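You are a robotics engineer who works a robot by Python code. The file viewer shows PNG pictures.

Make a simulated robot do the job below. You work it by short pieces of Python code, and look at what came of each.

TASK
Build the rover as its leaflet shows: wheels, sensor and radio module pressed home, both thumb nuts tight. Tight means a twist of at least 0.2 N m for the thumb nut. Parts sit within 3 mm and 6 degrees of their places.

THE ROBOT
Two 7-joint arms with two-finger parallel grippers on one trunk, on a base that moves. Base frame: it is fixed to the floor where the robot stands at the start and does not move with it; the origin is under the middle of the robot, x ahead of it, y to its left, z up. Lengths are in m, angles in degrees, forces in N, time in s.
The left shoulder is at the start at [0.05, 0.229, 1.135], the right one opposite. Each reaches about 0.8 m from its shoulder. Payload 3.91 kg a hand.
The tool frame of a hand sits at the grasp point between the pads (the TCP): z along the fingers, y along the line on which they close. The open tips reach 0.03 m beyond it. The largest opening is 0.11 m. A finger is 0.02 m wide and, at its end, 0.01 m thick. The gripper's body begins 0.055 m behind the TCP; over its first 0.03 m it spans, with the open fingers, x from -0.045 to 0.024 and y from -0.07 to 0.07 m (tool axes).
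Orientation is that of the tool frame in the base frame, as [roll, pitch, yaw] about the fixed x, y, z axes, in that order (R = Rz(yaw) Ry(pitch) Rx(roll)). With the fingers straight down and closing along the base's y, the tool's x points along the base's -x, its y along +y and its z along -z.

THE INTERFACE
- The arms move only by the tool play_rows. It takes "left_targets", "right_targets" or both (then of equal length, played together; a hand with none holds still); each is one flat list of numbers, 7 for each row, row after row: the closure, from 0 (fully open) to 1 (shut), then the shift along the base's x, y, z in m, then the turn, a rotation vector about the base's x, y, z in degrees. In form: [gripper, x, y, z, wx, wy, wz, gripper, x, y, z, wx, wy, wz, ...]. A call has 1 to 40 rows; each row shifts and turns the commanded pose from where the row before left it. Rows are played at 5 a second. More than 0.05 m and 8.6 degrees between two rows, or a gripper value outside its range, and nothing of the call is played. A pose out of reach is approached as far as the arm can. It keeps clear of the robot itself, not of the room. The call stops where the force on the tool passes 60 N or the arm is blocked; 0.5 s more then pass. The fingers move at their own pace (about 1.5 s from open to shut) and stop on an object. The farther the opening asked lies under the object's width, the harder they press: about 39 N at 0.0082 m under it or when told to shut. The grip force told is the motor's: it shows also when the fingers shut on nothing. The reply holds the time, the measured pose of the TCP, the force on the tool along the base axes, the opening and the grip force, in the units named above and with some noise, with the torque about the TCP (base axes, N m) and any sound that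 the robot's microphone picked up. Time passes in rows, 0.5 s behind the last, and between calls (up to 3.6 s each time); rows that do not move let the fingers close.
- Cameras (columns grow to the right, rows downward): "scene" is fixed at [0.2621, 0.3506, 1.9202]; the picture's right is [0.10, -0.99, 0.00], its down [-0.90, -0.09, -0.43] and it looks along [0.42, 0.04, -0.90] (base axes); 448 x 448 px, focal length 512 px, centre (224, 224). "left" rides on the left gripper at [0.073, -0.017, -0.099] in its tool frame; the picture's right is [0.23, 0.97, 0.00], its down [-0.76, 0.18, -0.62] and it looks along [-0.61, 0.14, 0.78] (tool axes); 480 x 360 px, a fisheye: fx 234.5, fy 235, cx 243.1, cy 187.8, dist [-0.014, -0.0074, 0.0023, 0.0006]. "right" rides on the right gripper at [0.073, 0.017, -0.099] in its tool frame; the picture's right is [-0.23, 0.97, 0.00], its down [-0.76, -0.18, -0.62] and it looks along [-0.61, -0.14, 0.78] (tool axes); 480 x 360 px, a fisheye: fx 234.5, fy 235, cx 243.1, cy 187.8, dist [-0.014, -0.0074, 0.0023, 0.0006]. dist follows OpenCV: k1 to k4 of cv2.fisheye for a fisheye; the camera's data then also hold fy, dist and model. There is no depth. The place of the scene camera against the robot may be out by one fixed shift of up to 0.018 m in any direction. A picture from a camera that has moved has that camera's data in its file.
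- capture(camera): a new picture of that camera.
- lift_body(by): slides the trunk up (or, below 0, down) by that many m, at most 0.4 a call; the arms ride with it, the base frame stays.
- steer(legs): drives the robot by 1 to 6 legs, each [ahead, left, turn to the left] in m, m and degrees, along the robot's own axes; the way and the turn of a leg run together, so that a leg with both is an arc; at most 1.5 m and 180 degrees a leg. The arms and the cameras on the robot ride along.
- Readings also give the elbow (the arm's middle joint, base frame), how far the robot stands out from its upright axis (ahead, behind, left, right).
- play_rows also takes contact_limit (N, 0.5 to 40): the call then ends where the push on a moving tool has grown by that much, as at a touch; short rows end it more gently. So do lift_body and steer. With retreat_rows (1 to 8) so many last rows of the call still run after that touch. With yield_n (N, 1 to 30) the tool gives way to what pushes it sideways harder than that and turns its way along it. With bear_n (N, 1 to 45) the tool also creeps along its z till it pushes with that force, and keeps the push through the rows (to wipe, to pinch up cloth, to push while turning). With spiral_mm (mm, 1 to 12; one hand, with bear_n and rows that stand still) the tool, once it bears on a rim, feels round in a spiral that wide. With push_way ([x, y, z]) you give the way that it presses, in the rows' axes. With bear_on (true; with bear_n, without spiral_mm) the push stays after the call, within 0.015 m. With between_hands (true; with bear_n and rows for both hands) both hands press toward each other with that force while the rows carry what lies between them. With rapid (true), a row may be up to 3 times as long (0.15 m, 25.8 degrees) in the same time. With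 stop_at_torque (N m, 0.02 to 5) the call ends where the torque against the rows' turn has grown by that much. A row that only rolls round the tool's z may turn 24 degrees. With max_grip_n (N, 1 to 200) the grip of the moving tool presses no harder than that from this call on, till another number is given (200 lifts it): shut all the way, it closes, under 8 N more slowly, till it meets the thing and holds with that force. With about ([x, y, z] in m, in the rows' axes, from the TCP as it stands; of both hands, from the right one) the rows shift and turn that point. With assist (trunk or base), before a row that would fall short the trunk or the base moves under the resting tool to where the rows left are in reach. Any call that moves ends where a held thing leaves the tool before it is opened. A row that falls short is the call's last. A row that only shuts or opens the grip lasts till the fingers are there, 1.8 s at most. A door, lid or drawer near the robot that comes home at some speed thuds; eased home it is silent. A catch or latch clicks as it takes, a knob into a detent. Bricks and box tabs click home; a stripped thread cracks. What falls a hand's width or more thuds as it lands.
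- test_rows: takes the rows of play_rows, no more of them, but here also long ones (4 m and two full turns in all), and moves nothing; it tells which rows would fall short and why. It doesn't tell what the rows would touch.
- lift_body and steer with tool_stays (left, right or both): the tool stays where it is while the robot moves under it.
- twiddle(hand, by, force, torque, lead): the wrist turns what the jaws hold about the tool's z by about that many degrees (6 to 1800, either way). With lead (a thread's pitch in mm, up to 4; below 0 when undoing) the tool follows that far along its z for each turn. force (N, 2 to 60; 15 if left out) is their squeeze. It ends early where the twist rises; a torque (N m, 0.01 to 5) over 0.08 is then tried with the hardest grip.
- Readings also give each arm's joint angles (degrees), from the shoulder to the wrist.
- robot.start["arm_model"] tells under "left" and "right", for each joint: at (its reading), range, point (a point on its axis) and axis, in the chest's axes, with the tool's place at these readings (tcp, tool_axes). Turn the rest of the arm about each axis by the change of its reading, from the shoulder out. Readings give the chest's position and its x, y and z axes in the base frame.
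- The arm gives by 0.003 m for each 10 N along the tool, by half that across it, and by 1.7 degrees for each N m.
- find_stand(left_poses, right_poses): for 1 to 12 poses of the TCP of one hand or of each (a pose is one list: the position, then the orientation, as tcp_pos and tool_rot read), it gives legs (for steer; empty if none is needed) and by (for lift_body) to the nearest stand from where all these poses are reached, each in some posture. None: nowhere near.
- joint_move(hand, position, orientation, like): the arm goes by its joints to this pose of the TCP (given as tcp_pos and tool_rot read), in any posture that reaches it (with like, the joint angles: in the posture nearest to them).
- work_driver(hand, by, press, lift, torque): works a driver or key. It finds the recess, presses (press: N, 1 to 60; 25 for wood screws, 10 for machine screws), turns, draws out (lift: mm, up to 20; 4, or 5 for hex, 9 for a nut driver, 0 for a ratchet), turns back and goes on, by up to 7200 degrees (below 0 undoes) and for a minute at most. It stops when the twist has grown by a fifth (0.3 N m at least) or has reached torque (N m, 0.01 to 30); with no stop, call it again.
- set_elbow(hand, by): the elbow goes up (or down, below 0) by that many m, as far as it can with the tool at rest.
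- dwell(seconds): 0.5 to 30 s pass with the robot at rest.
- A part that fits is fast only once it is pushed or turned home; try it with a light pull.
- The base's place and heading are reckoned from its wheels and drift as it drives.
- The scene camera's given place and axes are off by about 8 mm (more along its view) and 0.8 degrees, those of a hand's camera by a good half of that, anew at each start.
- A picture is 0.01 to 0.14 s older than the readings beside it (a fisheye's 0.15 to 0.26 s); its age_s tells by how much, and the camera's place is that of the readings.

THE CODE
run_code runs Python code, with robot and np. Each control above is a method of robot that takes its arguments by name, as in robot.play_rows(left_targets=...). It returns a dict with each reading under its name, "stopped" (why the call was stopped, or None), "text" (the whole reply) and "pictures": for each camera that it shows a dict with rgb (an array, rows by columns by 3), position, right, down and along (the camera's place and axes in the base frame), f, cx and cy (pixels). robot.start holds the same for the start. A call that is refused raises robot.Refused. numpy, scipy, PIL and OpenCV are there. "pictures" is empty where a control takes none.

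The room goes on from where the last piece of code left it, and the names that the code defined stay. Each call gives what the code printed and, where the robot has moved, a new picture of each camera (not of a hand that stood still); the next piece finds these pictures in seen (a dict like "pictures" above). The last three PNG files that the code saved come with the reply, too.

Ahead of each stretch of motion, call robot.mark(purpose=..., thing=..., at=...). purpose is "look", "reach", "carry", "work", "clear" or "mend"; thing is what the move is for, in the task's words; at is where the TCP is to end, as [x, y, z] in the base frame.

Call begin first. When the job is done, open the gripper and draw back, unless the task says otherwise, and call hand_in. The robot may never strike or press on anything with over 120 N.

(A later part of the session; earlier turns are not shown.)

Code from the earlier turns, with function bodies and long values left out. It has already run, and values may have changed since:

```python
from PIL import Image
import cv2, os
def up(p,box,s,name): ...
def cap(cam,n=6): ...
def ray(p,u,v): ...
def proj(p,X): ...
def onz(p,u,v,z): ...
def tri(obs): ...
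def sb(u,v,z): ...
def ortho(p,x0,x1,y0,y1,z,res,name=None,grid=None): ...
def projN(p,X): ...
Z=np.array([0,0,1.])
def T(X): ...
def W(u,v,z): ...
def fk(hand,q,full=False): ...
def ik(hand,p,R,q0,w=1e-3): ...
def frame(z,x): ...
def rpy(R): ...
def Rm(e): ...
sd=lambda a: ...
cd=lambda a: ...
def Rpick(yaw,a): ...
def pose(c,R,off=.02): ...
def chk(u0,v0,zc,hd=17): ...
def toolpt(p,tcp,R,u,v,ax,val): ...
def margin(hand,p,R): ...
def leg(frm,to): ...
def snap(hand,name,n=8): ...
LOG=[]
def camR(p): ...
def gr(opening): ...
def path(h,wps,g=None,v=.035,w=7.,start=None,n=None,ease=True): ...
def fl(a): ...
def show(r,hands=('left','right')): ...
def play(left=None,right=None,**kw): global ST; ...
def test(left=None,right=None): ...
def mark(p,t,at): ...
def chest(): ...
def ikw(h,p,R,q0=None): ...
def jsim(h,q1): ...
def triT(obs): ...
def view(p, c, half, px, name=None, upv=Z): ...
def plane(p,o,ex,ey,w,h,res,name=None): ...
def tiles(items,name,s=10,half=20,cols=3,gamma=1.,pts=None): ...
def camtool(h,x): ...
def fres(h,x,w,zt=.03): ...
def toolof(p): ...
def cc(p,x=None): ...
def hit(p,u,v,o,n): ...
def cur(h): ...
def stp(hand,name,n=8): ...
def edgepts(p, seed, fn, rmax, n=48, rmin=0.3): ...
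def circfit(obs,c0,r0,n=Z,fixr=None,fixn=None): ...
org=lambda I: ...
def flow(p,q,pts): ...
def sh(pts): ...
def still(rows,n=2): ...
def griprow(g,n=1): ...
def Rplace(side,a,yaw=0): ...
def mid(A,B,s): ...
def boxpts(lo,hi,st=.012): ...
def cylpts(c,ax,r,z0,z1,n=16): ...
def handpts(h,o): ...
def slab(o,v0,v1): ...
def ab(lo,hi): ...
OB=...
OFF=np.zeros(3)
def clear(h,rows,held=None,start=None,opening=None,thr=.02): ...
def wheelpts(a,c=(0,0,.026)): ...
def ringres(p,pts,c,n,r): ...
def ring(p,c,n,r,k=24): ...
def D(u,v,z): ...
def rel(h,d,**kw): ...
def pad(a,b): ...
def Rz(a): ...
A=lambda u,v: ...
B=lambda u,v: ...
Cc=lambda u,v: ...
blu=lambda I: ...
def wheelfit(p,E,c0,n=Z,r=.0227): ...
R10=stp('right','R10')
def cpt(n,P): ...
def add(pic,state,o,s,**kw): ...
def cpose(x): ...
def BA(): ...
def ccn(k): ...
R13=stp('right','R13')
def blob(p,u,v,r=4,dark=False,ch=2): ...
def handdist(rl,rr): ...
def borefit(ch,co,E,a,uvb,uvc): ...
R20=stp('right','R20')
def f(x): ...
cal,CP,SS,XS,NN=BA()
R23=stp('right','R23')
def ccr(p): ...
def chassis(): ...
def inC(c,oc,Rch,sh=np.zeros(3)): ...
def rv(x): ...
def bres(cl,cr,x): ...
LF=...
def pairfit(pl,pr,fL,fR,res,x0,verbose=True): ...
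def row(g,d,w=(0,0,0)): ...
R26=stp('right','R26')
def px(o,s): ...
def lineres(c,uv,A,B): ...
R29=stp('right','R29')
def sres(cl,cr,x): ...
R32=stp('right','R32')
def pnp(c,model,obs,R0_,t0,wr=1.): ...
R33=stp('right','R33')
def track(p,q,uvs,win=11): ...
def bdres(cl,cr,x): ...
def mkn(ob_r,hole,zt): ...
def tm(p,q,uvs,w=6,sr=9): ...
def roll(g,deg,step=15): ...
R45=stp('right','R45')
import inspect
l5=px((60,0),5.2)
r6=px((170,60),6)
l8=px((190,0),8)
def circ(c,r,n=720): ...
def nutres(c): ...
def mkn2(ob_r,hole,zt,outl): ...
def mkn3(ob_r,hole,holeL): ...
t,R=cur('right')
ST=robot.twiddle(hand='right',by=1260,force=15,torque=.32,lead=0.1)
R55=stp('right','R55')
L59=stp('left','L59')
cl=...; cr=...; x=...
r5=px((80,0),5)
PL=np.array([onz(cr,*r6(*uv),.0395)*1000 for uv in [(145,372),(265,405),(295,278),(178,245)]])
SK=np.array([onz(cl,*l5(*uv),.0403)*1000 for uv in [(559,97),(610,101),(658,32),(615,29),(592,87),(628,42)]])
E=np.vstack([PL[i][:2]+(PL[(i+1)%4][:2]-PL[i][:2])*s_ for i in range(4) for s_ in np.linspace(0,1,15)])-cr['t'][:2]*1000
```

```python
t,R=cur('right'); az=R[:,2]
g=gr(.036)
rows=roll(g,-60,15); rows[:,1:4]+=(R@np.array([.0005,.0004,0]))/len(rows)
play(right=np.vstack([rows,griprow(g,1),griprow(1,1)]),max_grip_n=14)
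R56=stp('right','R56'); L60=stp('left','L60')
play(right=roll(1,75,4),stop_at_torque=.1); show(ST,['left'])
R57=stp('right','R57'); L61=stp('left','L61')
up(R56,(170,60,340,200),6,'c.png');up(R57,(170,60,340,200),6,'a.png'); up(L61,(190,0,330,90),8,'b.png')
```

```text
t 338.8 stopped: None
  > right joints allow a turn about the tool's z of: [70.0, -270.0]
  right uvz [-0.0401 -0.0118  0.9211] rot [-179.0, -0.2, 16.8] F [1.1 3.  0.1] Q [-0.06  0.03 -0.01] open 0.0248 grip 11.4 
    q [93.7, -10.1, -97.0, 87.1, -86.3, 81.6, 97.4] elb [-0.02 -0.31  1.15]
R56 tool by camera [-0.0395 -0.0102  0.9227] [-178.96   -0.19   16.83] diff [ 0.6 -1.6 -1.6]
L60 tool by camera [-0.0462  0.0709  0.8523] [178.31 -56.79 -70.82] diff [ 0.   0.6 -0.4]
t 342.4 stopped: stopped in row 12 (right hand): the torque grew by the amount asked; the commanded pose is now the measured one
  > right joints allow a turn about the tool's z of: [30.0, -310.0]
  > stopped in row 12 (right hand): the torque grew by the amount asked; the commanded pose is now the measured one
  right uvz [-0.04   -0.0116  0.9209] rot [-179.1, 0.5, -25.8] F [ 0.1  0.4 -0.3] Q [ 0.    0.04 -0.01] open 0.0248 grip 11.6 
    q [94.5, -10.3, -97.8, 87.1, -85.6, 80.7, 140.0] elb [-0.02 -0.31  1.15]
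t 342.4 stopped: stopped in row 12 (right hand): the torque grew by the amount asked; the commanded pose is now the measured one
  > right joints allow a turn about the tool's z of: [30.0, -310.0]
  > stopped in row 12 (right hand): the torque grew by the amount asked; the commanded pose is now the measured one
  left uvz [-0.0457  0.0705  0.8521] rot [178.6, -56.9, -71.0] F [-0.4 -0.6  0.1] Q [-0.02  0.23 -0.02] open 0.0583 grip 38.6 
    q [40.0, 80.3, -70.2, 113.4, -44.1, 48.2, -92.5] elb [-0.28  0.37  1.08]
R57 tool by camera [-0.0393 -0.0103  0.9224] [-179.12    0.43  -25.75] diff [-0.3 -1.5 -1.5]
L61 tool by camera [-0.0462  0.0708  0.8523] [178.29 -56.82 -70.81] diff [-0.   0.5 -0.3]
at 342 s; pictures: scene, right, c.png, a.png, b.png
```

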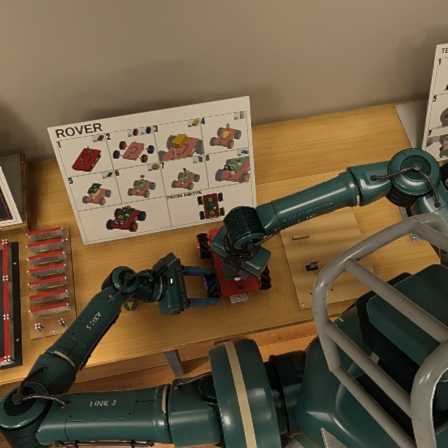

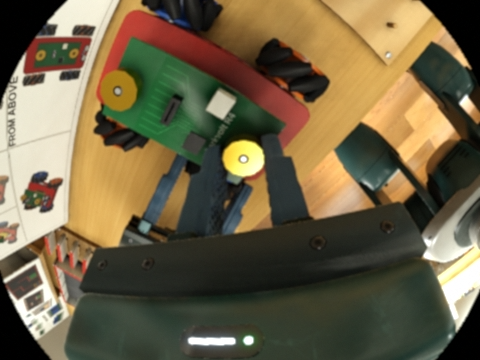

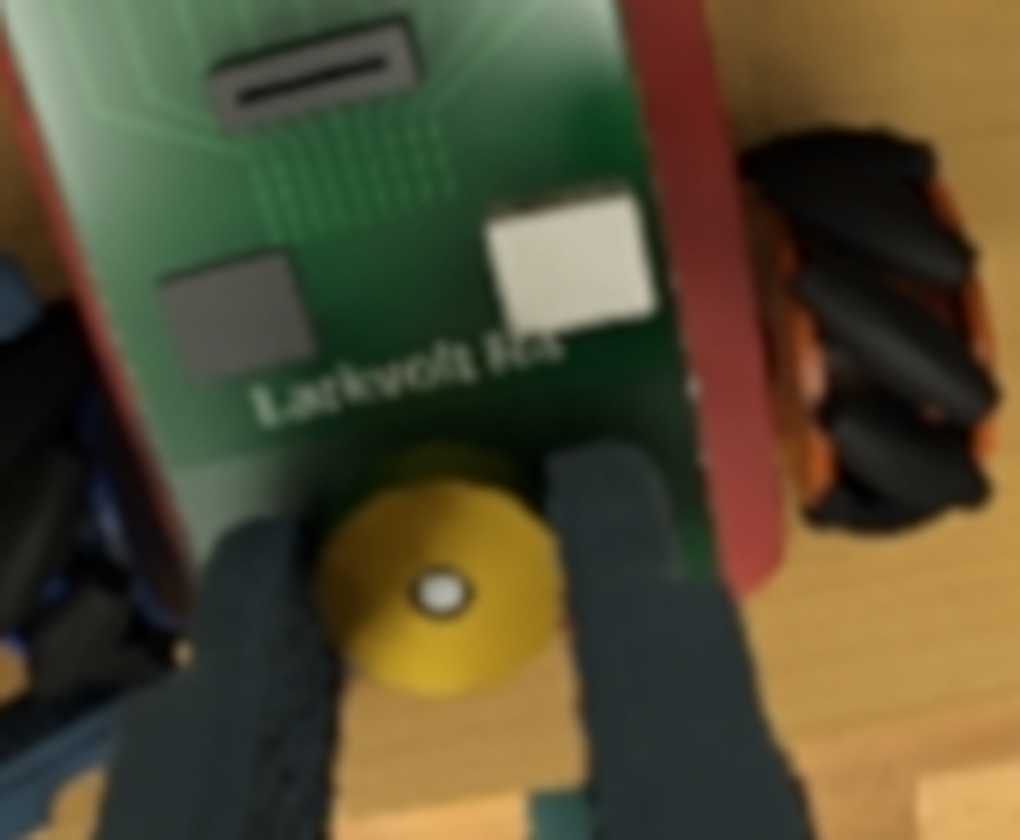

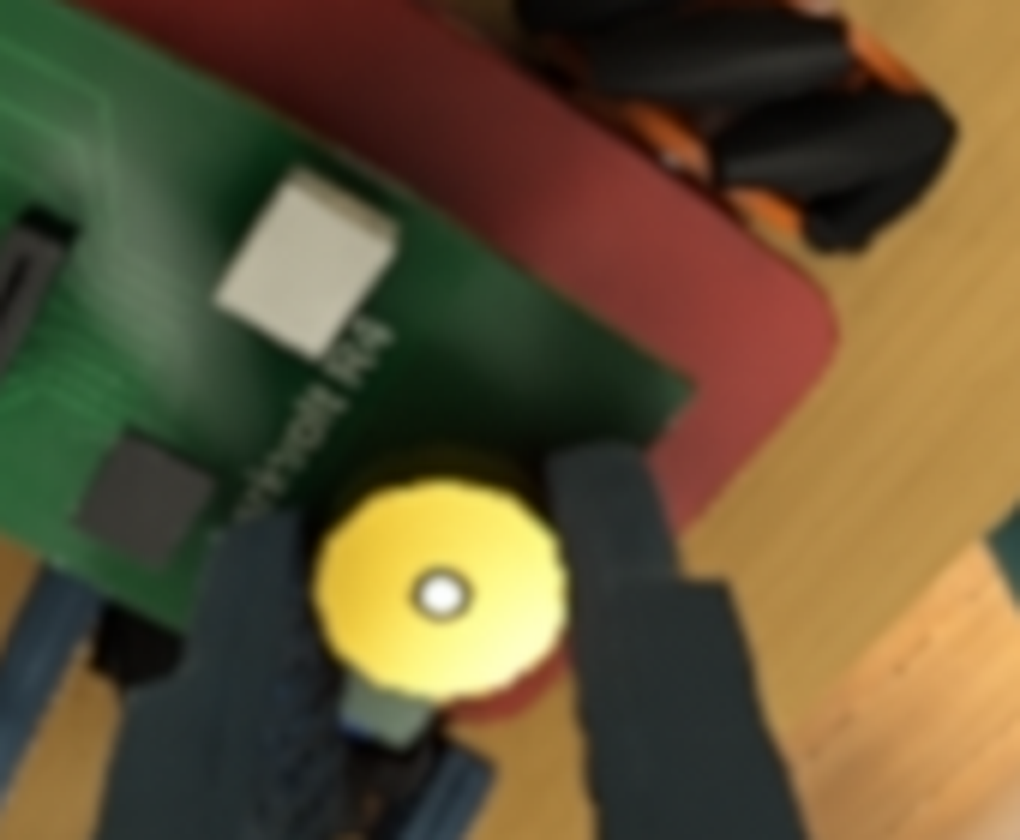

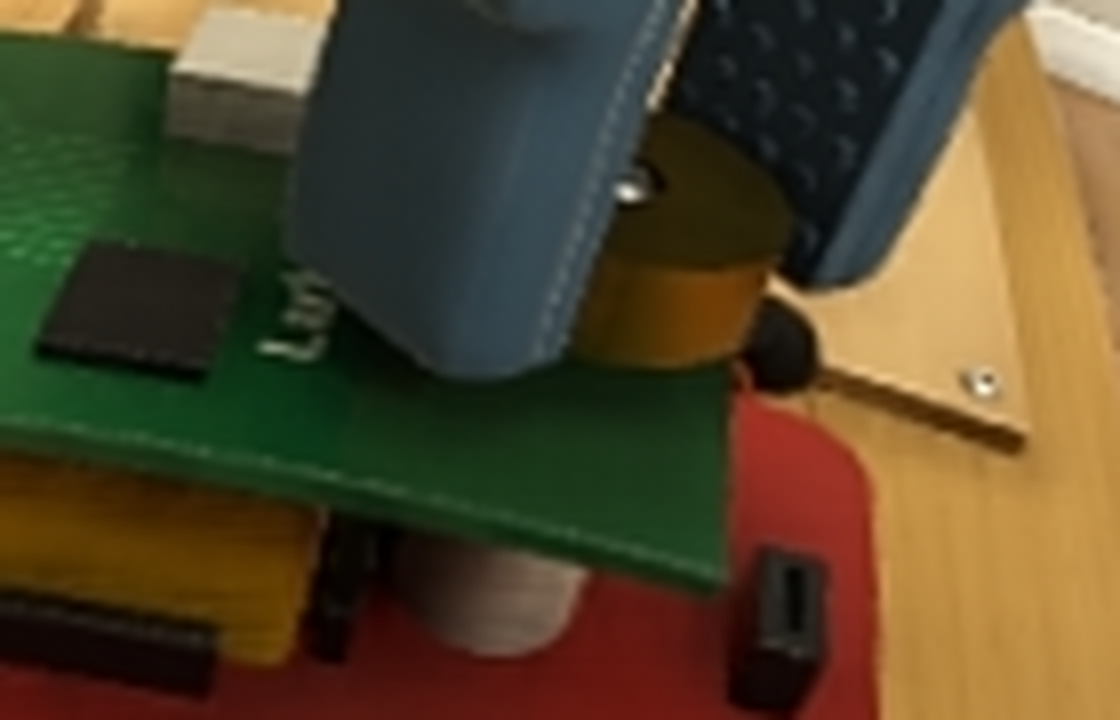

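```python
t,R=cur('right'); az=R[:,2]
play(right=np.vstack([griprow(1,2),roll(1,29,1.5)]),stop_at_torque=.3,max_grip_n=200); show(ST,['left'])
R58=stp('right','R58'); L62=stp('left','L62')
up(R58,(170,60,340,200),6,'a.png'); up(L62,(190,0,330,90),8,'b.png')
```

```text
t 347.9 stopped: stopped in row 14 (right hand): the torque grew by the amount asked; the commanded pose is now the measured one
  > right joints allow a turn about the tool's z of: [20.0, -320.0]
  > stopped in row 14 (right hand): the torque grew by the amount asked; the commanded pose is now the measured one
  right uvz [-0.0405 -0.0118  0.9208] rot [-179.2, 0.6, -41.7] F [-1.4  0.2  0.2] Q [-0.02  0.07  0.02] open 0.0242 grip 37.1 
    q [94.9, -10.4, -98.1, 87.2, -85.3, 80.4, 156.1] elb [-0.03 -0.31  1.16]
t 347.9 stopped: stopped in row 14 (right hand): the torque grew by the amount asked; the commanded pose is now the measured one
  > right joints allow a turn about the tool's z of: [20.0, -320.0]
  > stopped in row 14 (right hand): the torque grew by the amount asked; the commanded pose is now the measured one
  left uvz [-0.0457  0.0709  0.8518] rot [178.5, -56.9, -71.1] F [ 0.4  0.2 -0.3] Q [-0.02  0.18 -0.08] open 0.0583 grip 38.6 
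    q [40.0, 80.3, -70.2, 113.4, -44.1, 48.3, -92.5] elb [-0.28  0.37  1.08]
R58 tool by camera [-0.0385 -0.0108  0.9229] [-179.23    0.55  -41.71] diff [ 0.2 -2.3 -2. ]
L62 tool by camera [-0.0461  0.0698  0.8516] [178.66 -56.96 -71.21] diff [0.4 0.4 1. ]
at 348 s; pictures: scene, right, a.png, b.png
```

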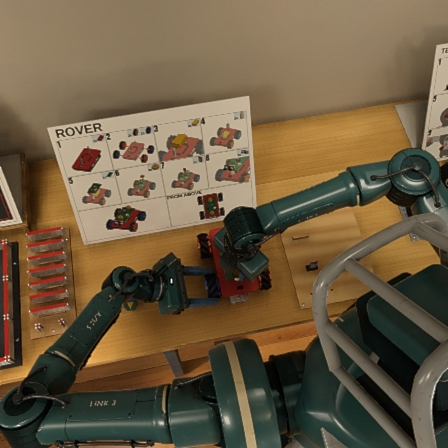

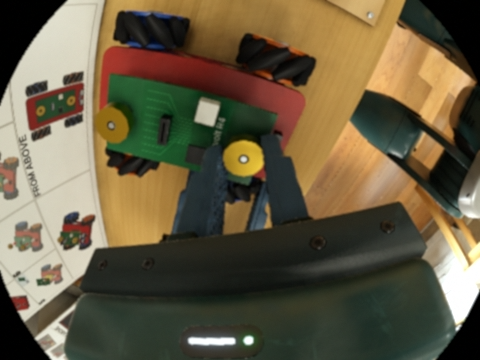

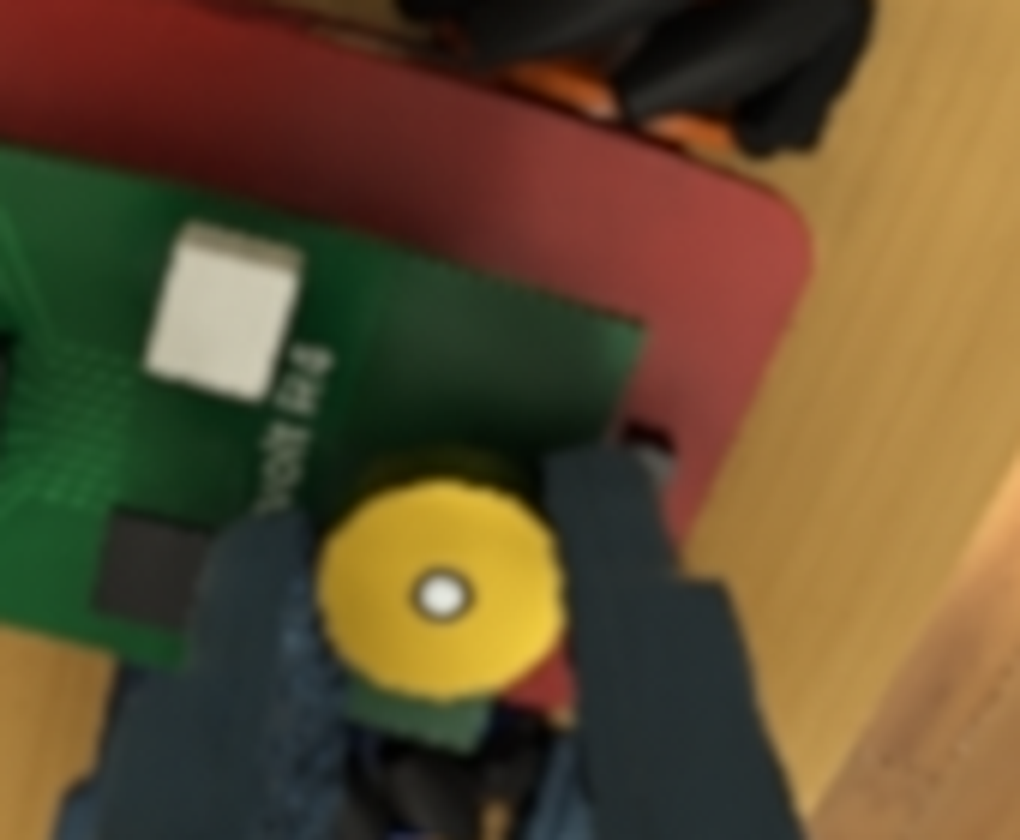

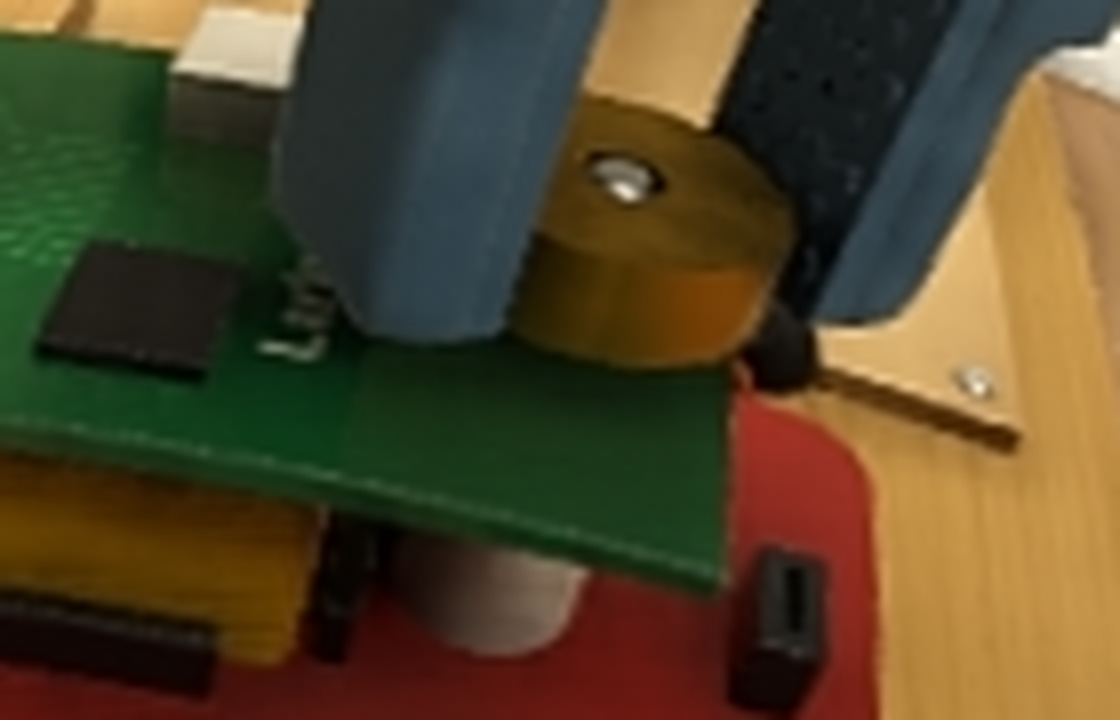

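```python
print(XS); print(OB.keys(), OFF)
import re
for k in sorted([k for k in globals() if re.fullmatch(r'R\d+',k) and isinstance(globals()[k],dict)],key=lambda s:int(s[1:])):
    p=globals()[k]
    try:
        t,R=toolof(p); c=ccr(p); print(k,p.get('st',{}).get('time'),T(t),rpy(R).round(0),proj(c,W(-.033,-.188,.83)).round(0),proj(c,W(-.033,-.278,.83)).round(0),round(np.linalg.norm(c['position']-W(-.033,-.188,.83)),3))
    except Exception as e: print(k,e)
```

```text
{'bFL': array([0.8299, 0.2266, 0.8237]), 'bFR': array([0.8508, 0.1757, 0.8092]), 'bNL': array([0.7262, 0.1859, 0.8213]), 'bNR': array([0.7471, 0.1343, 0.8071]), 'bsock': array([0.7983, 0.1819, 0.8235]), 'hF': array([0.8287, 0.1959, 0.8175]), 'hN': array([0.7476, 0.1639, 0.8155]), 'lf': array([0.8236, 0.3154, 0.8047]), 'nut1': array([0.8618, 0.1288, 0.8178]), 'nut2': array([0.8145, 0.1129, 0.8176]), 'pNL': array([0.5957, 0.3583, 0.8037]), 'pNR': array([0.6082, 0.3192, 0.8004]), 'raR': array([0.6974, 0.1728, 0.8442]), 'sFL': array([0.8462, 0.2706, 0.8065]), 'sFLb': array([0.8447, 0.2707, 0.8053]), 'sFRb': array([0.8904, 0.1106, 0.8101]), 'sNL': array([0.607 , 0.1964, 0.8061]), 'sNLb': array([0.6044, 0.1971, 0.8059]), 'sNR': array([0.6571, 0.0334, 0.8065]), 'sNRb': array([0.6549, 0.0321, 0.8055]), 'seR': array([0.7317, 0.0758, 0.8373]), 'sp1': array([0.7723, 0.0878, 0.8352]), 'sp1b': array([0.7715, 0.087 , 0.8347]), 'sp2': array([0.6356, 0.1613, 0.8357]), 'sp2b': array([0.6334, 0.1604, 0.8347]), 'tFL': array([0.6792, 0.1142, 0.8241]), 'tFR': array([0.698 , 0.0585, 0.8238]), 'tNL': array([0.6483, 0.1041, 0.8237]), 'tNR': array([0.6672, 0.0479, 0.8231])}
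dict_keys(['table', 'leaf', 'maze', 'shelf', 'rack', 'toy', 'chassis', 'tray', 'teach', 'wall', 'radio', 'tbase', 'wFR', 'sensor', 'wNR', 'stN', 'stF', 'batt', 'peg', 'brd', 'nutF']) [0. 0. 0.]
R0 0.0 [-0.3615 -0.3075  1.1331] [ 180.    0. -180.] [359. 181.] [325. 196.] 0.569
R1 None [ 0.0151 -0.0177  1.1324] [ 180.    0. -163.] [145.  76.] [107.  93.] 0.444
R2 21.3 [ 0.0153 -0.0176  1.1326] [ 180.    0. -163.] [144.  76.] [107.  93.] 0.444
R3 43.2 [ 0.0156 -0.0174  1.1332] [ 180.   -0. -163.] [145.  76.] [107.  93.] 0.445
R4 46.0 [-0.0105 -0.0268  0.8617] [ 180.   10. -177.] [ 80. 202.] [ 51. 224.] 0.239
R5 47.9 [-0.0083 -0.0098  0.8608] [-180.   10. -163.] [ 43. 176.] [ 10. 193.] 0.236
R6 53.9 [-0.0068 -0.0186  0.8614] [-179.   10. -166.] [ 53. 177.] [ 20. 195.] 0.233
R8 60.1 [ 0.2559 -0.3281  0.8988] [ 180.   32. -163.] [ 497. -453.] [ 178. -535.] 0.242
R9 63.0 [ 0.2987 -0.3324  0.8371] [-180.   32. -163.] [ 791. -849.] [   93. -1206.] 0.257
R10 67.7 [ 0.0526 -0.144   0.8569] [180. -58. 107.] [141. 275.] [159. 388.] 0.175
R11 73.2 [ 0.0542 -0.0809  0.8531] [-180.  -56.  106.] [151. 357.] [177. 441.] 0.186
R12 74.3 [ 0.0505 -0.0936  0.8535] [-180.  -57.  106.] [152. 343.] [177. 433.] 0.179
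R13 80.5 [-0.0861 -0.2636  0.99  ] [-180.   10. -163.] [311. 102.] [237. 116.] 0.289
R14 83.2 [-0.059  -0.4308  0.9911] [-180.   10. -162.] [422.  76.] [368.  77.] 0.354
R15 94.6 [ 0.0043 -0.0154  0.9518] [ 180.    5. -163.] [ 86. 115.] [ 45. 138.] 0.289
R16 97.5 [ 0.0042 -0.0086  0.8662] [-180.    5. -164.] [ 42. 164.] [  9. 183.] 0.24
R17 102.6 [ 0.0061 -0.0148  0.8668] [-179.    5. -162.] [ 43. 155.] [  8. 175.] 0.233
R18 108.9 [ 0.2483 -0.2406  0.8936] [-179.   40. -156.] [ 428. -763.] [-207. -634.] 0.192
R19 111.7 [ 0.296  -0.2312  0.8345] [ 180.   40. -157.] [  704. -1973.] [-1119. -1066.] 0.214
R20 116.8 [-0.0465 -0.1445  0.8654] [180. -50. 107.] [284. 254.] [298. 369.] 0.156
R21 124.5 [-0.045  -0.0819  0.861 ] [-178.  -41.  104.] [296. 324.] [306. 396.] 0.181
R22 125.4 [-0.0443 -0.0884  0.8607] [-178.  -41.  105.] [294. 318.] [304. 394.] 0.177
R23 131.4 [-0.0831 -0.2816  0.8447] [-180.    0.  108.] [311. -16.] [329. 148.] 0.12
R24 135.5 [ 0.004  -0.0128  0.9026] [ 180.    0. -163.] [ 66. 142.] [ 28. 163.] 0.26
R25 137.1 [ 0.0094 -0.0107  0.8931] [ 180.    0. -163.] [ 57. 143.] [ 21. 164.] 0.254
R26 142.2 [ 0.0096 -0.3053  0.8493] [ 180.    0. -162.] [420.  74.] [279.  84.] 0.159
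R27 145.5 [ 0.0456 -0.0093  0.9466] [-180.    0. -163.] [72. 94.] [ 34. 121.] 0.291
R28 148.9 [ 0.0475 -0.0105  0.8968] [-180.   -0. -163.] [ 44. 109.] [ 10. 138.] 0.256
R29 153.6 [-0.0979 -0.1882  0.8502] [-180.    0. -163.] [263. 231.] [160. 244.] 0.183
R30 156.5 [-0.037  -0.0119  0.9509] [-180.    0. -163.] [104. 151.] [ 63. 167.] 0.303
R31 159.5 [-0.0366 -0.0104  0.899 ] [-180.   -0. -163.] [ 83. 176.] [ 43. 190.] 0.269
R32 163.3 [ 0.0679 -0.2313  0.8724] [ 165.    0. -158.] [271. -10.] [118.  20.] 0.156
R33 166.3 [ 0.0659 -0.225   0.8474] [ 165.    1. -158.] [278. -15.] [94. 24.] 0.131
R34 169.7 [ 0.0172 -0.0092  0.9357] [ 180.    0. -163.] [ 75. 119.] [ 36. 143.] 0.284
R35 171.2 [ 0.0141 -0.0115  0.9344] [ 180.   -0. -163.] [ 77. 122.] [ 38. 145.] 0.282
R36 171.9 [ 0.0164 -0.0122  0.9333] [ 180.   -0. -163.] [ 76. 121.] [ 36. 144.] 0.28
R37 172.6 [ 0.0155 -0.0119  0.934 ] [ 180.    0. -163.] [ 77. 121.] [ 37. 144.] 0.281
R38 174.7 [ 0.0161 -0.0114  0.9176] [ 180.   -0. -163.] [ 68. 127.] [ 29. 150.] 0.269
R39 178.7 [ 0.1101 -0.2839  0.8406] [-180.   -0. -162.] [374. -92.] [188. -85.] 0.153
R40 183.7 [ 0.0473 -0.0126  0.9377] [ 180.    0. -163.] [67. 94.] [ 29. 122.] 0.282
R41 184.4 [ 0.0494 -0.0103  0.9348] [ 180.    0. -163.] [64. 94.] [ 26. 123.] 0.281
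R42 186.8 [ 0.0496 -0.0105  0.9235] [-180.    0. -113.] [129. -58.] [ 65. -72.] 0.234
R43 188.6 [ 0.0495 -0.0099  0.9243] [180.   0. 157.] [104. 196.] [ 94. 232.] 0.308
R44 226.7 [ 0.0498 -0.0096  0.9188] [-180.   -1.  -23.] [430.  49.] [468.   5.] 0.257
R45 252.8 [ 0.0496 -0.0096  0.918 ] [180.   0.  91.] [254. 257.] [278. 282.] 0.33
R46 257.3 [ 0.0621 -0.2891  0.8415] [-180.   -0. -163.] [400. -16.] [219.  -9.] 0.141
R47 262.4 [-0.0384 -0.0097  0.9403] [ 180.    0. -122.] [81. 55.] [28. 42.] 0.263
R48 263.3 [-0.0363 -0.0128  0.9374] [ 180.    0. -122.] [82. 54.] [29. 41.] 0.259
R49 264.0 [-0.0379 -0.0118  0.937 ] [ 180.    0. -122.] [81. 55.] [28. 42.] 0.26
R50 266.6 [-0.0368 -0.01    0.9339] [ 179.    0. -122.] [77. 54.] [24. 41.] 0.257
R51 269.2 [-0.0371 -0.011   0.927 ] [180.   1. -92.] [122. -30.] [ 80. -75.] 0.23
R52 271.9 [-0.038  -0.0115  0.9252] [180.  -1. 147.] [186. 237.] [170. 268.] 0.313
R53 274.7 [-0.0384 -0.0115  0.9238] [ 179.    0. -102.] [96. -2.] [ 46. -37.] 0.233
R54 275.8 [-0.0384 -0.011   0.9268] [ 179.    1. -103.] [96. -2.] [ 47. -36.] 0.236
R55 336.3 [-0.0388 -0.0082  0.9221] [-179.    0.  -44.] [305. -73.] [ 331. -134.] 0.219
R56 338.8 [-0.0395 -0.0102  0.9227] [-179.   -0.   17.] [421.  90.] [472.  91.] 0.258
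R57 342.4 [-0.0393 -0.0103  0.9224] [-179.    0.  -26.] [365. -37.] [410. -80.] 0.225
R58 347.9 [-0.0385 -0.0108  0.9229] [-179.    1.  -42.] [312. -68.] [ 340. -128.] 0.218
at 348 s; pictures: none, as the robot has not moved
```

```python
def mos(items,name,cols=3):
    ims=[]
    for p,c,h,s in items:
        u0,v0=int(round(c[0]))-h,int(round(c[1]))-h
        im=np.array(Image.fromarray(p['rgb']).crop((u0,v0,u0+2*h,v0+2*h)).resize((2*h*s,2*h*s),Image.LANCZOS))
        im=(255*(im/255.)**.75).astype(np.uint8)
        cv2.putText(im,f'{u0},{v0} x{s}',(3,12),0,.45,(0,255,255),1); im[:,-1]=255; im[-1]=255; ims.append(im)
    fs=[(lambda u,v,i=i,it=it:np.array([int(round(it[1][0]))-it[2]+(u-(i%cols)*ims[0].shape[1])/it[3],int(round(it[1][1]))-it[2]+(v-(i//cols)*ims[0].shape[0])/it[3]])) for i,it in enumerate(items)]
    while len(ims)%cols: ims.append(np.zeros_like(ims[0]))
    Image.fromarray(np.vstack([np.hstack(ims[i:i+cols]) for i in range(0,len(ims),cols)])).save(name); return fs
PR=W(-.033,-.188,.83); PS=W(-.033,-.278,.826)
fa=mos([(p,proj(ccr(p),PR),32,8) for p in (R26,R29,R20,R13,R10,R56)],'a.png')
fb=mos([(p,proj(ccr(p),PS),52,5) for p in (R26,R29,R23,R13,R32,R33)],'b.png')
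mos([(R45,(243,160),28,10),(R58,(243,160),28,10)],'c.png',2);
```

```text
at 348 s; pictures: a.png, b.png, c.png
```

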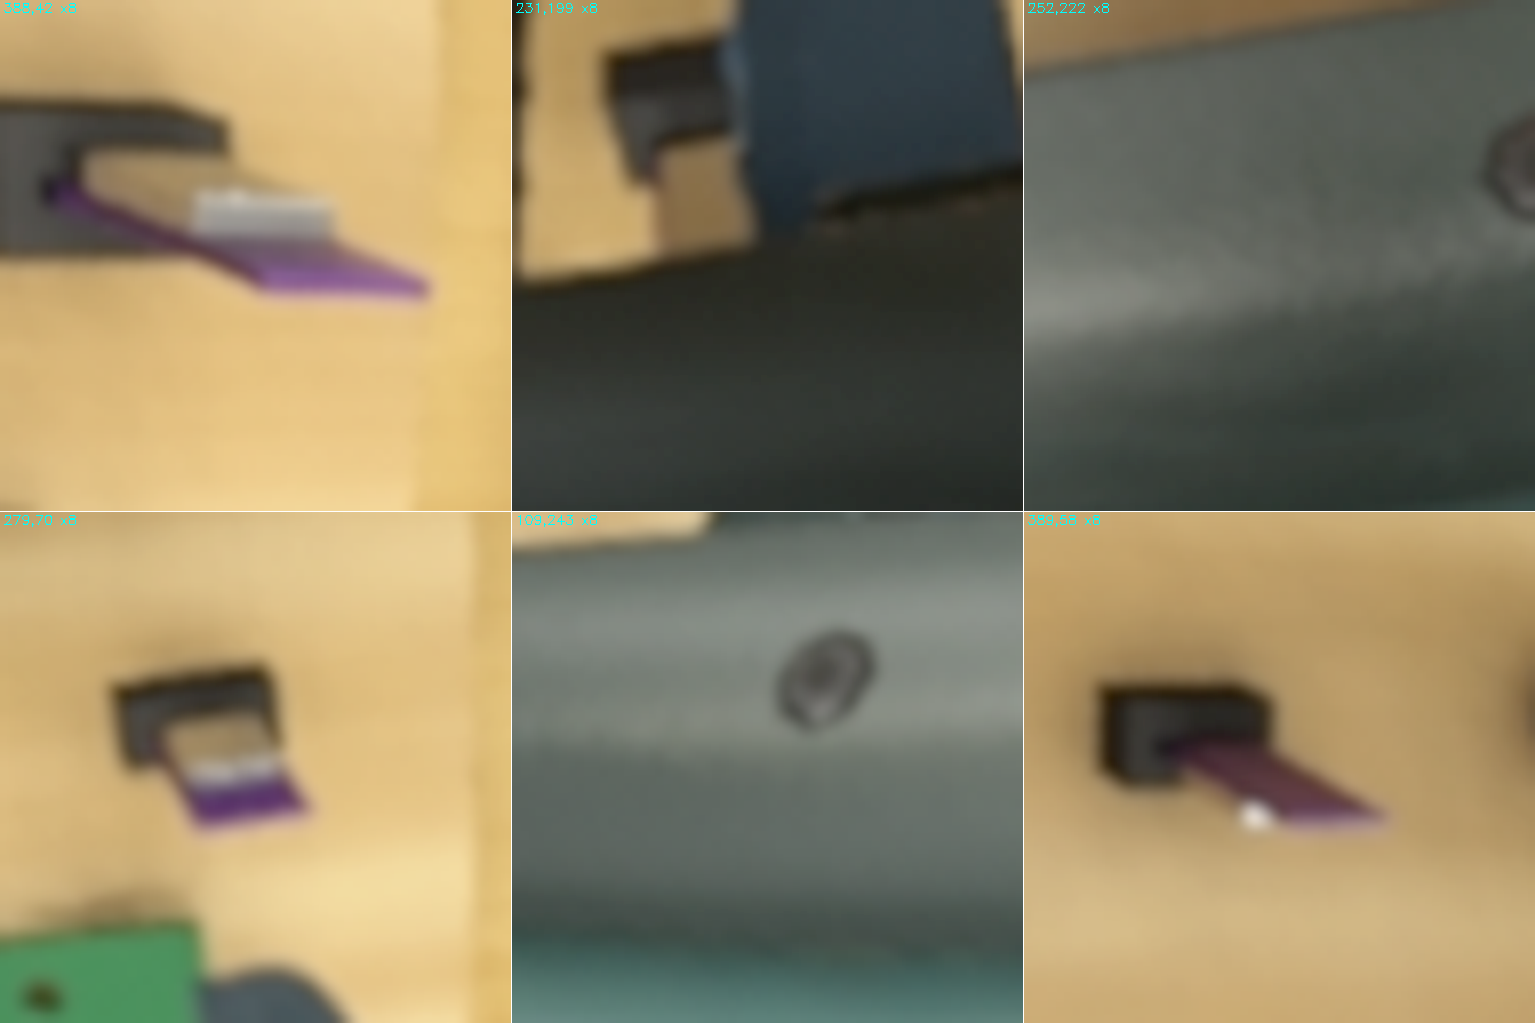

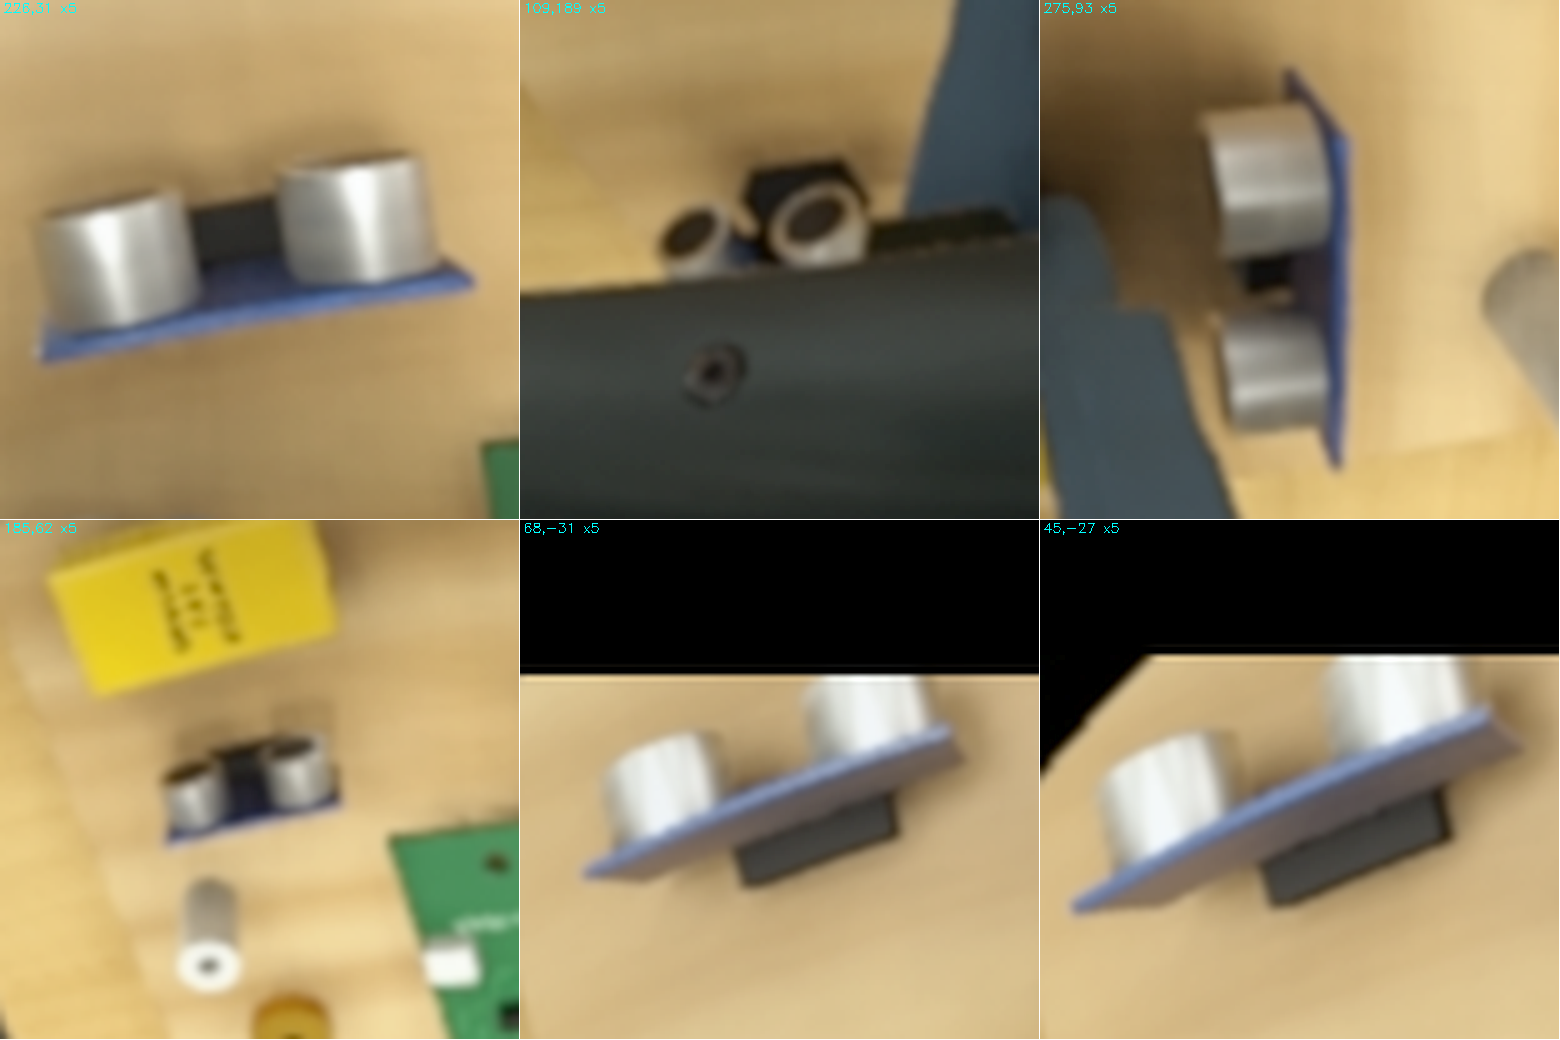

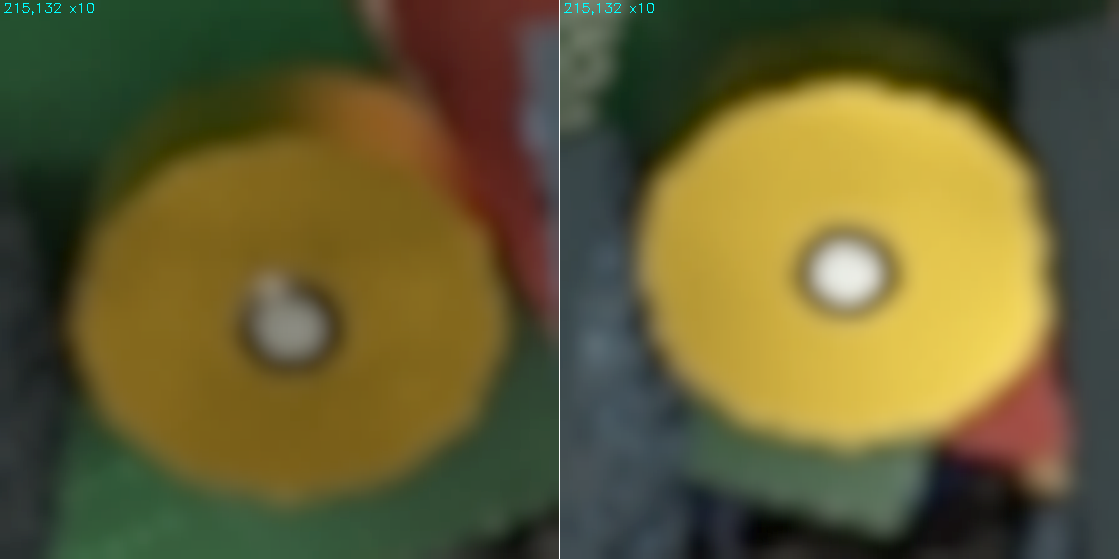

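```python
c26,c29,c13,c56,c23,c32,c33=[ccr(p) for p in (R26,R29,R13,R56,R23,R32,R33)]
print('radio top R',triT([(c26,*fa[0](263,288)),(c13,*fa[3](198,825)),(c56,*fa[5](1387,817))]))
print('radio top L',triT([(c26,*fa[0](430,291)),(c13,*fa[3](310,808)),(c56,*fa[5](1283,820))]))
print('radio bot R',triT([(c26,*fa[0](57,197)),(c13,*fa[3](157,748)),(c29,*fa[1](652,170))]))
print('holder near-left top',triT([(c26,*fa[0](228,122)),(c13,*fa[3](274,690)),(c56,*fa[5](1122,787))]))
print('sub bottom R',triT([(c26,*fa[0](84,153)),(c13,*fa[3](163,728)),(c29,*fa[1](660,150))]))
for n,uv in dict(tR=(263,288),tL=(430,291)).items(): print(n,T(onz(c26,*fa[0](*uv),.844)))
for n,uv in dict(tR=(198,825),tL=(310,808)).items(): print(n,T(onz(c13,*fa[3](*uv),.844)))
for n,uv in dict(tR=(1387,817),tL=(1283,820)).items(): print(n,T(onz(c56,*fa[5](*uv),.844)))
print('sensor top R',triT([(c26,*fb[0](42,353)),(c23,*fb[2](1336,466)),(c13,*fb[3](168,841)),(c32,*fb[4](586,874)),(c33,*fb[5](1074,908))]))
print('sensor top L',triT([(c26,*fb[0](471,282)),(c23,*fb[2](1343,141)),(c13,*fb[3](341,802)),(c32,*fb[4](946,731)),(c33,*fb[5](1486,713))]))
print('sensor bot L',triT([(c23,*fb[2](1290,70)),(c32,*fb[4](965,760)),(c33,*fb[5](1522,747))]))
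print('holder far L',triT([(c32,*fb[4](898,832)),(c33,*fb[5](1448,836))]),'far R',triT([(c32,*fb[4](745,886)),(c33,*fb[5](1273,908))]))
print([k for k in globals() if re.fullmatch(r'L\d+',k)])
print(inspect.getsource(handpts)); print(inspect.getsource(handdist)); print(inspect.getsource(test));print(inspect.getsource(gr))
for k in ('radio','sensor','chassis','brd','nutF','tray','teach','leaf','peg','tbase'): print(k,OB[k][0],OB[k][2],OB[k][3])
```

```text
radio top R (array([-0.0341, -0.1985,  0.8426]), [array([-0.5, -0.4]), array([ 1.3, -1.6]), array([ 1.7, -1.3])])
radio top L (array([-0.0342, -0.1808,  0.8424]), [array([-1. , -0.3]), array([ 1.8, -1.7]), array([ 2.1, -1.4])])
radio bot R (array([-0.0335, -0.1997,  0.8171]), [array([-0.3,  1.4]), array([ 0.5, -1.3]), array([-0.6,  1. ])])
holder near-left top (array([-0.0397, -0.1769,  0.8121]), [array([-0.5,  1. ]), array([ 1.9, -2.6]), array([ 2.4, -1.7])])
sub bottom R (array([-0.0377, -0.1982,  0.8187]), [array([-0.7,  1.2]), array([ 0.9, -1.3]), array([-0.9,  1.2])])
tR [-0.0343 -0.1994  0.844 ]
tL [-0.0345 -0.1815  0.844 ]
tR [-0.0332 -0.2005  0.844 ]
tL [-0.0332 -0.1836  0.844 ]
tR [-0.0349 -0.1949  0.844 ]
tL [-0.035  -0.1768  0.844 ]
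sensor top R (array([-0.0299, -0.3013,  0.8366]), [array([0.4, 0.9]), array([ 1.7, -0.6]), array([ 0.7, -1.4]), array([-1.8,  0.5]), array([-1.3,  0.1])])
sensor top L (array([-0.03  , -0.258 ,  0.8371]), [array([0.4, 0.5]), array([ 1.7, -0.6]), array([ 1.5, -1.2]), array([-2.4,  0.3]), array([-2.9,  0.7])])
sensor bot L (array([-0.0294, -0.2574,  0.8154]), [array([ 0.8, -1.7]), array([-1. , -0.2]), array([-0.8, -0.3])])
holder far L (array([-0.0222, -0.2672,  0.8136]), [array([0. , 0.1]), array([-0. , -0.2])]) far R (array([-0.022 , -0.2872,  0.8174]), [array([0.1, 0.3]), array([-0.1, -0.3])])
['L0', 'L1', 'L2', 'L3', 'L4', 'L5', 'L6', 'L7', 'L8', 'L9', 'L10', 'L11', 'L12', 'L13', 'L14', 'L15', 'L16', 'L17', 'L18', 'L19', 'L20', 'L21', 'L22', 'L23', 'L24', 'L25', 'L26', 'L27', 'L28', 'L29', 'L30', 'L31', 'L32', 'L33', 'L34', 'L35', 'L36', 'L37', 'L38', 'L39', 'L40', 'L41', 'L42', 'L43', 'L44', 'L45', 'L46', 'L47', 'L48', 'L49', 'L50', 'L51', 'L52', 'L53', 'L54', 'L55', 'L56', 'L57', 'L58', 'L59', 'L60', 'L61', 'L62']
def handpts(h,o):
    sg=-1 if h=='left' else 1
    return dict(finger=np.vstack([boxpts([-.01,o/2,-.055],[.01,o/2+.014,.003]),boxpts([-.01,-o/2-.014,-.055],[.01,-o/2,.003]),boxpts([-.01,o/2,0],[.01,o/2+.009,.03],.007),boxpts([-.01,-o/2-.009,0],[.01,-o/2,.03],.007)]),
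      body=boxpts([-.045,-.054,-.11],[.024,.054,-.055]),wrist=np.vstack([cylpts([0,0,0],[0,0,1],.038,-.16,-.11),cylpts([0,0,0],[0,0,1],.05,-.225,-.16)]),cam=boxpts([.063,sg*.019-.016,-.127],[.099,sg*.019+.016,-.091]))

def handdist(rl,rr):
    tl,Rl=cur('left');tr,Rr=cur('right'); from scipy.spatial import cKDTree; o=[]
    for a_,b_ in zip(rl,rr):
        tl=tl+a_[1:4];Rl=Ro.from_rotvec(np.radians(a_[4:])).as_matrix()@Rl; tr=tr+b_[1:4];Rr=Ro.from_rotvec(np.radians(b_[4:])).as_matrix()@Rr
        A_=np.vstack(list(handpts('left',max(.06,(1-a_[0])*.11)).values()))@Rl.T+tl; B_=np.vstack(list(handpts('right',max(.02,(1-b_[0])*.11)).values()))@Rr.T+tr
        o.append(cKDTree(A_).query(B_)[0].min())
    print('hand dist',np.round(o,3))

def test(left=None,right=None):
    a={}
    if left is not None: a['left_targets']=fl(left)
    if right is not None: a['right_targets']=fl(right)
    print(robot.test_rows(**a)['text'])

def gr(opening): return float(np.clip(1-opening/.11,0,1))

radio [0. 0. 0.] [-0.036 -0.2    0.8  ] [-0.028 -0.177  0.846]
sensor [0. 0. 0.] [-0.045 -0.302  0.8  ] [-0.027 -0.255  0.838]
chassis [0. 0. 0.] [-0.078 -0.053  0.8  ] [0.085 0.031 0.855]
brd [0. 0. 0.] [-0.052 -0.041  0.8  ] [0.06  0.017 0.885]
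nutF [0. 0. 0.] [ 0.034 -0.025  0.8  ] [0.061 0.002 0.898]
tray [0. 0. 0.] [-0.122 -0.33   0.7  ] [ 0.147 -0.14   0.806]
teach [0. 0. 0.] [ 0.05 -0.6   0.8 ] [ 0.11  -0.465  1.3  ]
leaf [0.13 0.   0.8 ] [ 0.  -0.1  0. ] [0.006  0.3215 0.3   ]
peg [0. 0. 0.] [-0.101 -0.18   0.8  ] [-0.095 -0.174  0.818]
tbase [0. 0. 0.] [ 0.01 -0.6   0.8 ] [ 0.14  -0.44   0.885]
at 348 s; pictures: none, as the robot has not moved
```

```python
t,R=cur('right'); R180=Rpick(180,0); print(rpy(R180))
g=gr(.038)
PG=W(-.0340,-.1890,.8555)
t0=T(t)
wps=[(t+Z*.022,R),(W(-.038,-.06,.955),mid(R,R180,.3)),(W(-.035,-.16,.925),mid(R,R180,.9)),(PG+Z*.03,R180),(PG,R180)]
rows=still(np.vstack([griprow(g,1),path('right',wps,g=g)]),2)
OB['nutN']=(np.zeros(3),np.eye(3),np.array([-.053,-.025,.8]),np.array([-.026,.002,.898]))
clear('right',rows); test(right=rows); print(rows.round(3))
```

```text
[180.   0.  17.]
16 rows {('stN', 'finger'): (0.0133, 0), ('brd', 'finger'): (0.0075, 0), ('nutN', 'finger'): (-0.0002, 0), ('radio', 'finger'): (0.007, 12), ('tray', 'finger'): (0.0195, 15)}
every row is in reach
[[ 0.655  0.     0.     0.     0.     0.     0.   ]
 [ 0.655  0.     0.     0.014  0.     0.     0.   ]
 [ 0.655  0.001 -0.002  0.011 -0.043 -0.018  2.774]
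 [ 0.655  0.005 -0.017  0.005 -0.101 -0.043  6.522]
 [ 0.655  0.007 -0.022  0.002 -0.101 -0.043  6.522]
 [ 0.655  0.006 -0.018 -0.001 -0.101 -0.043  6.522]
 [ 0.655  0.006 -0.017 -0.003 -0.101 -0.043  6.522]
 [ 0.655  0.006 -0.017 -0.005 -0.101 -0.043  6.522]
 [ 0.655  0.006 -0.018 -0.007 -0.101 -0.043  6.522]
 [ 0.655  0.006 -0.018 -0.009 -0.101 -0.043  6.522]
 [ 0.655  0.006 -0.019 -0.012 -0.088 -0.038  5.678]
 [ 0.655  0.007 -0.02  -0.029 -0.061 -0.026  3.907]
 [ 0.655  0.    -0.001 -0.023 -0.011 -0.005  0.704]
 [ 0.655  0.     0.    -0.012  0.     0.     0.   ]
 [ 0.655  0.     0.     0.     0.     0.     0.   ]
 [ 0.655  0.     0.     0.     0.     0.     0.   ]]
at 348 s; pictures: scene
```

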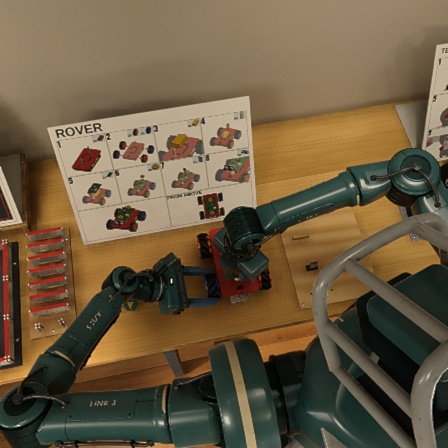

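```python
mark('clear','thumb nut',t+Z*.022)
play(right=np.vstack([griprow(g,1),row(g,Z*.009),row(g,Z*.013)]))
t,R=cur('right')
wps=[(W(-.038,-.06,.952),mid(R,R180,.35)),(W(-.035,-.165,.928),mid(R,R180,.92)),(PG+Z*.04,R180),(PG,R180)]
rows=still(path('right',wps,g=g),2)
mark('reach','radio module',PG)
play(right=rows)
R59=stp('right','R59'); L63=stp('left','L63')
up(R59,(170,80,340,220),6,'a.png'); up(L63,(60,0,310,140),5.2,'c.png')
```

```text
t 349.2 stopped: None
  > right joints allow a turn about the tool's z of: [20.0, -320.0]
  right uvz [-0.0411 -0.0104  0.9433] rot [-179.2, 0.7, -41.7] F [0.7 0.1 0.4] Q [-0.02 -0.01  0.  ] open 0.0381 grip 0.0 
    q [96.9, -10.1, -95.9, 87.5, -83.4, 82.3, 156.0] elb [-0.02 -0.31  1.16]
t 352.2 stopped: None
  > right joints allow a turn about the tool's z of: [80.0, -260.0]
  right uvz [-0.0334 -0.1879  0.8556] rot [179.9, 0.2, 16.9] F [ 0.5 -0.6 -0.1] Q [ 0.02 -0.01  0.  ] open 0.0381 grip 0.1 
    q [88.0, 20.9, -104.9, 114.3, -98.2, 76.8, 95.1] elb [-0.03 -0.48  1.12]
R59 tool by camera [-0.0319 -0.1865  0.8556] [179.81   0.05  16.97] diff [ 1.5 -1.4 -0. ]
L63 tool by camera [-0.0462  0.0699  0.8516] [178.67 -56.96 -71.09] diff [0.3 0.4 0.9]
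at 352 s; pictures: scene, right, a.png, c.png
```

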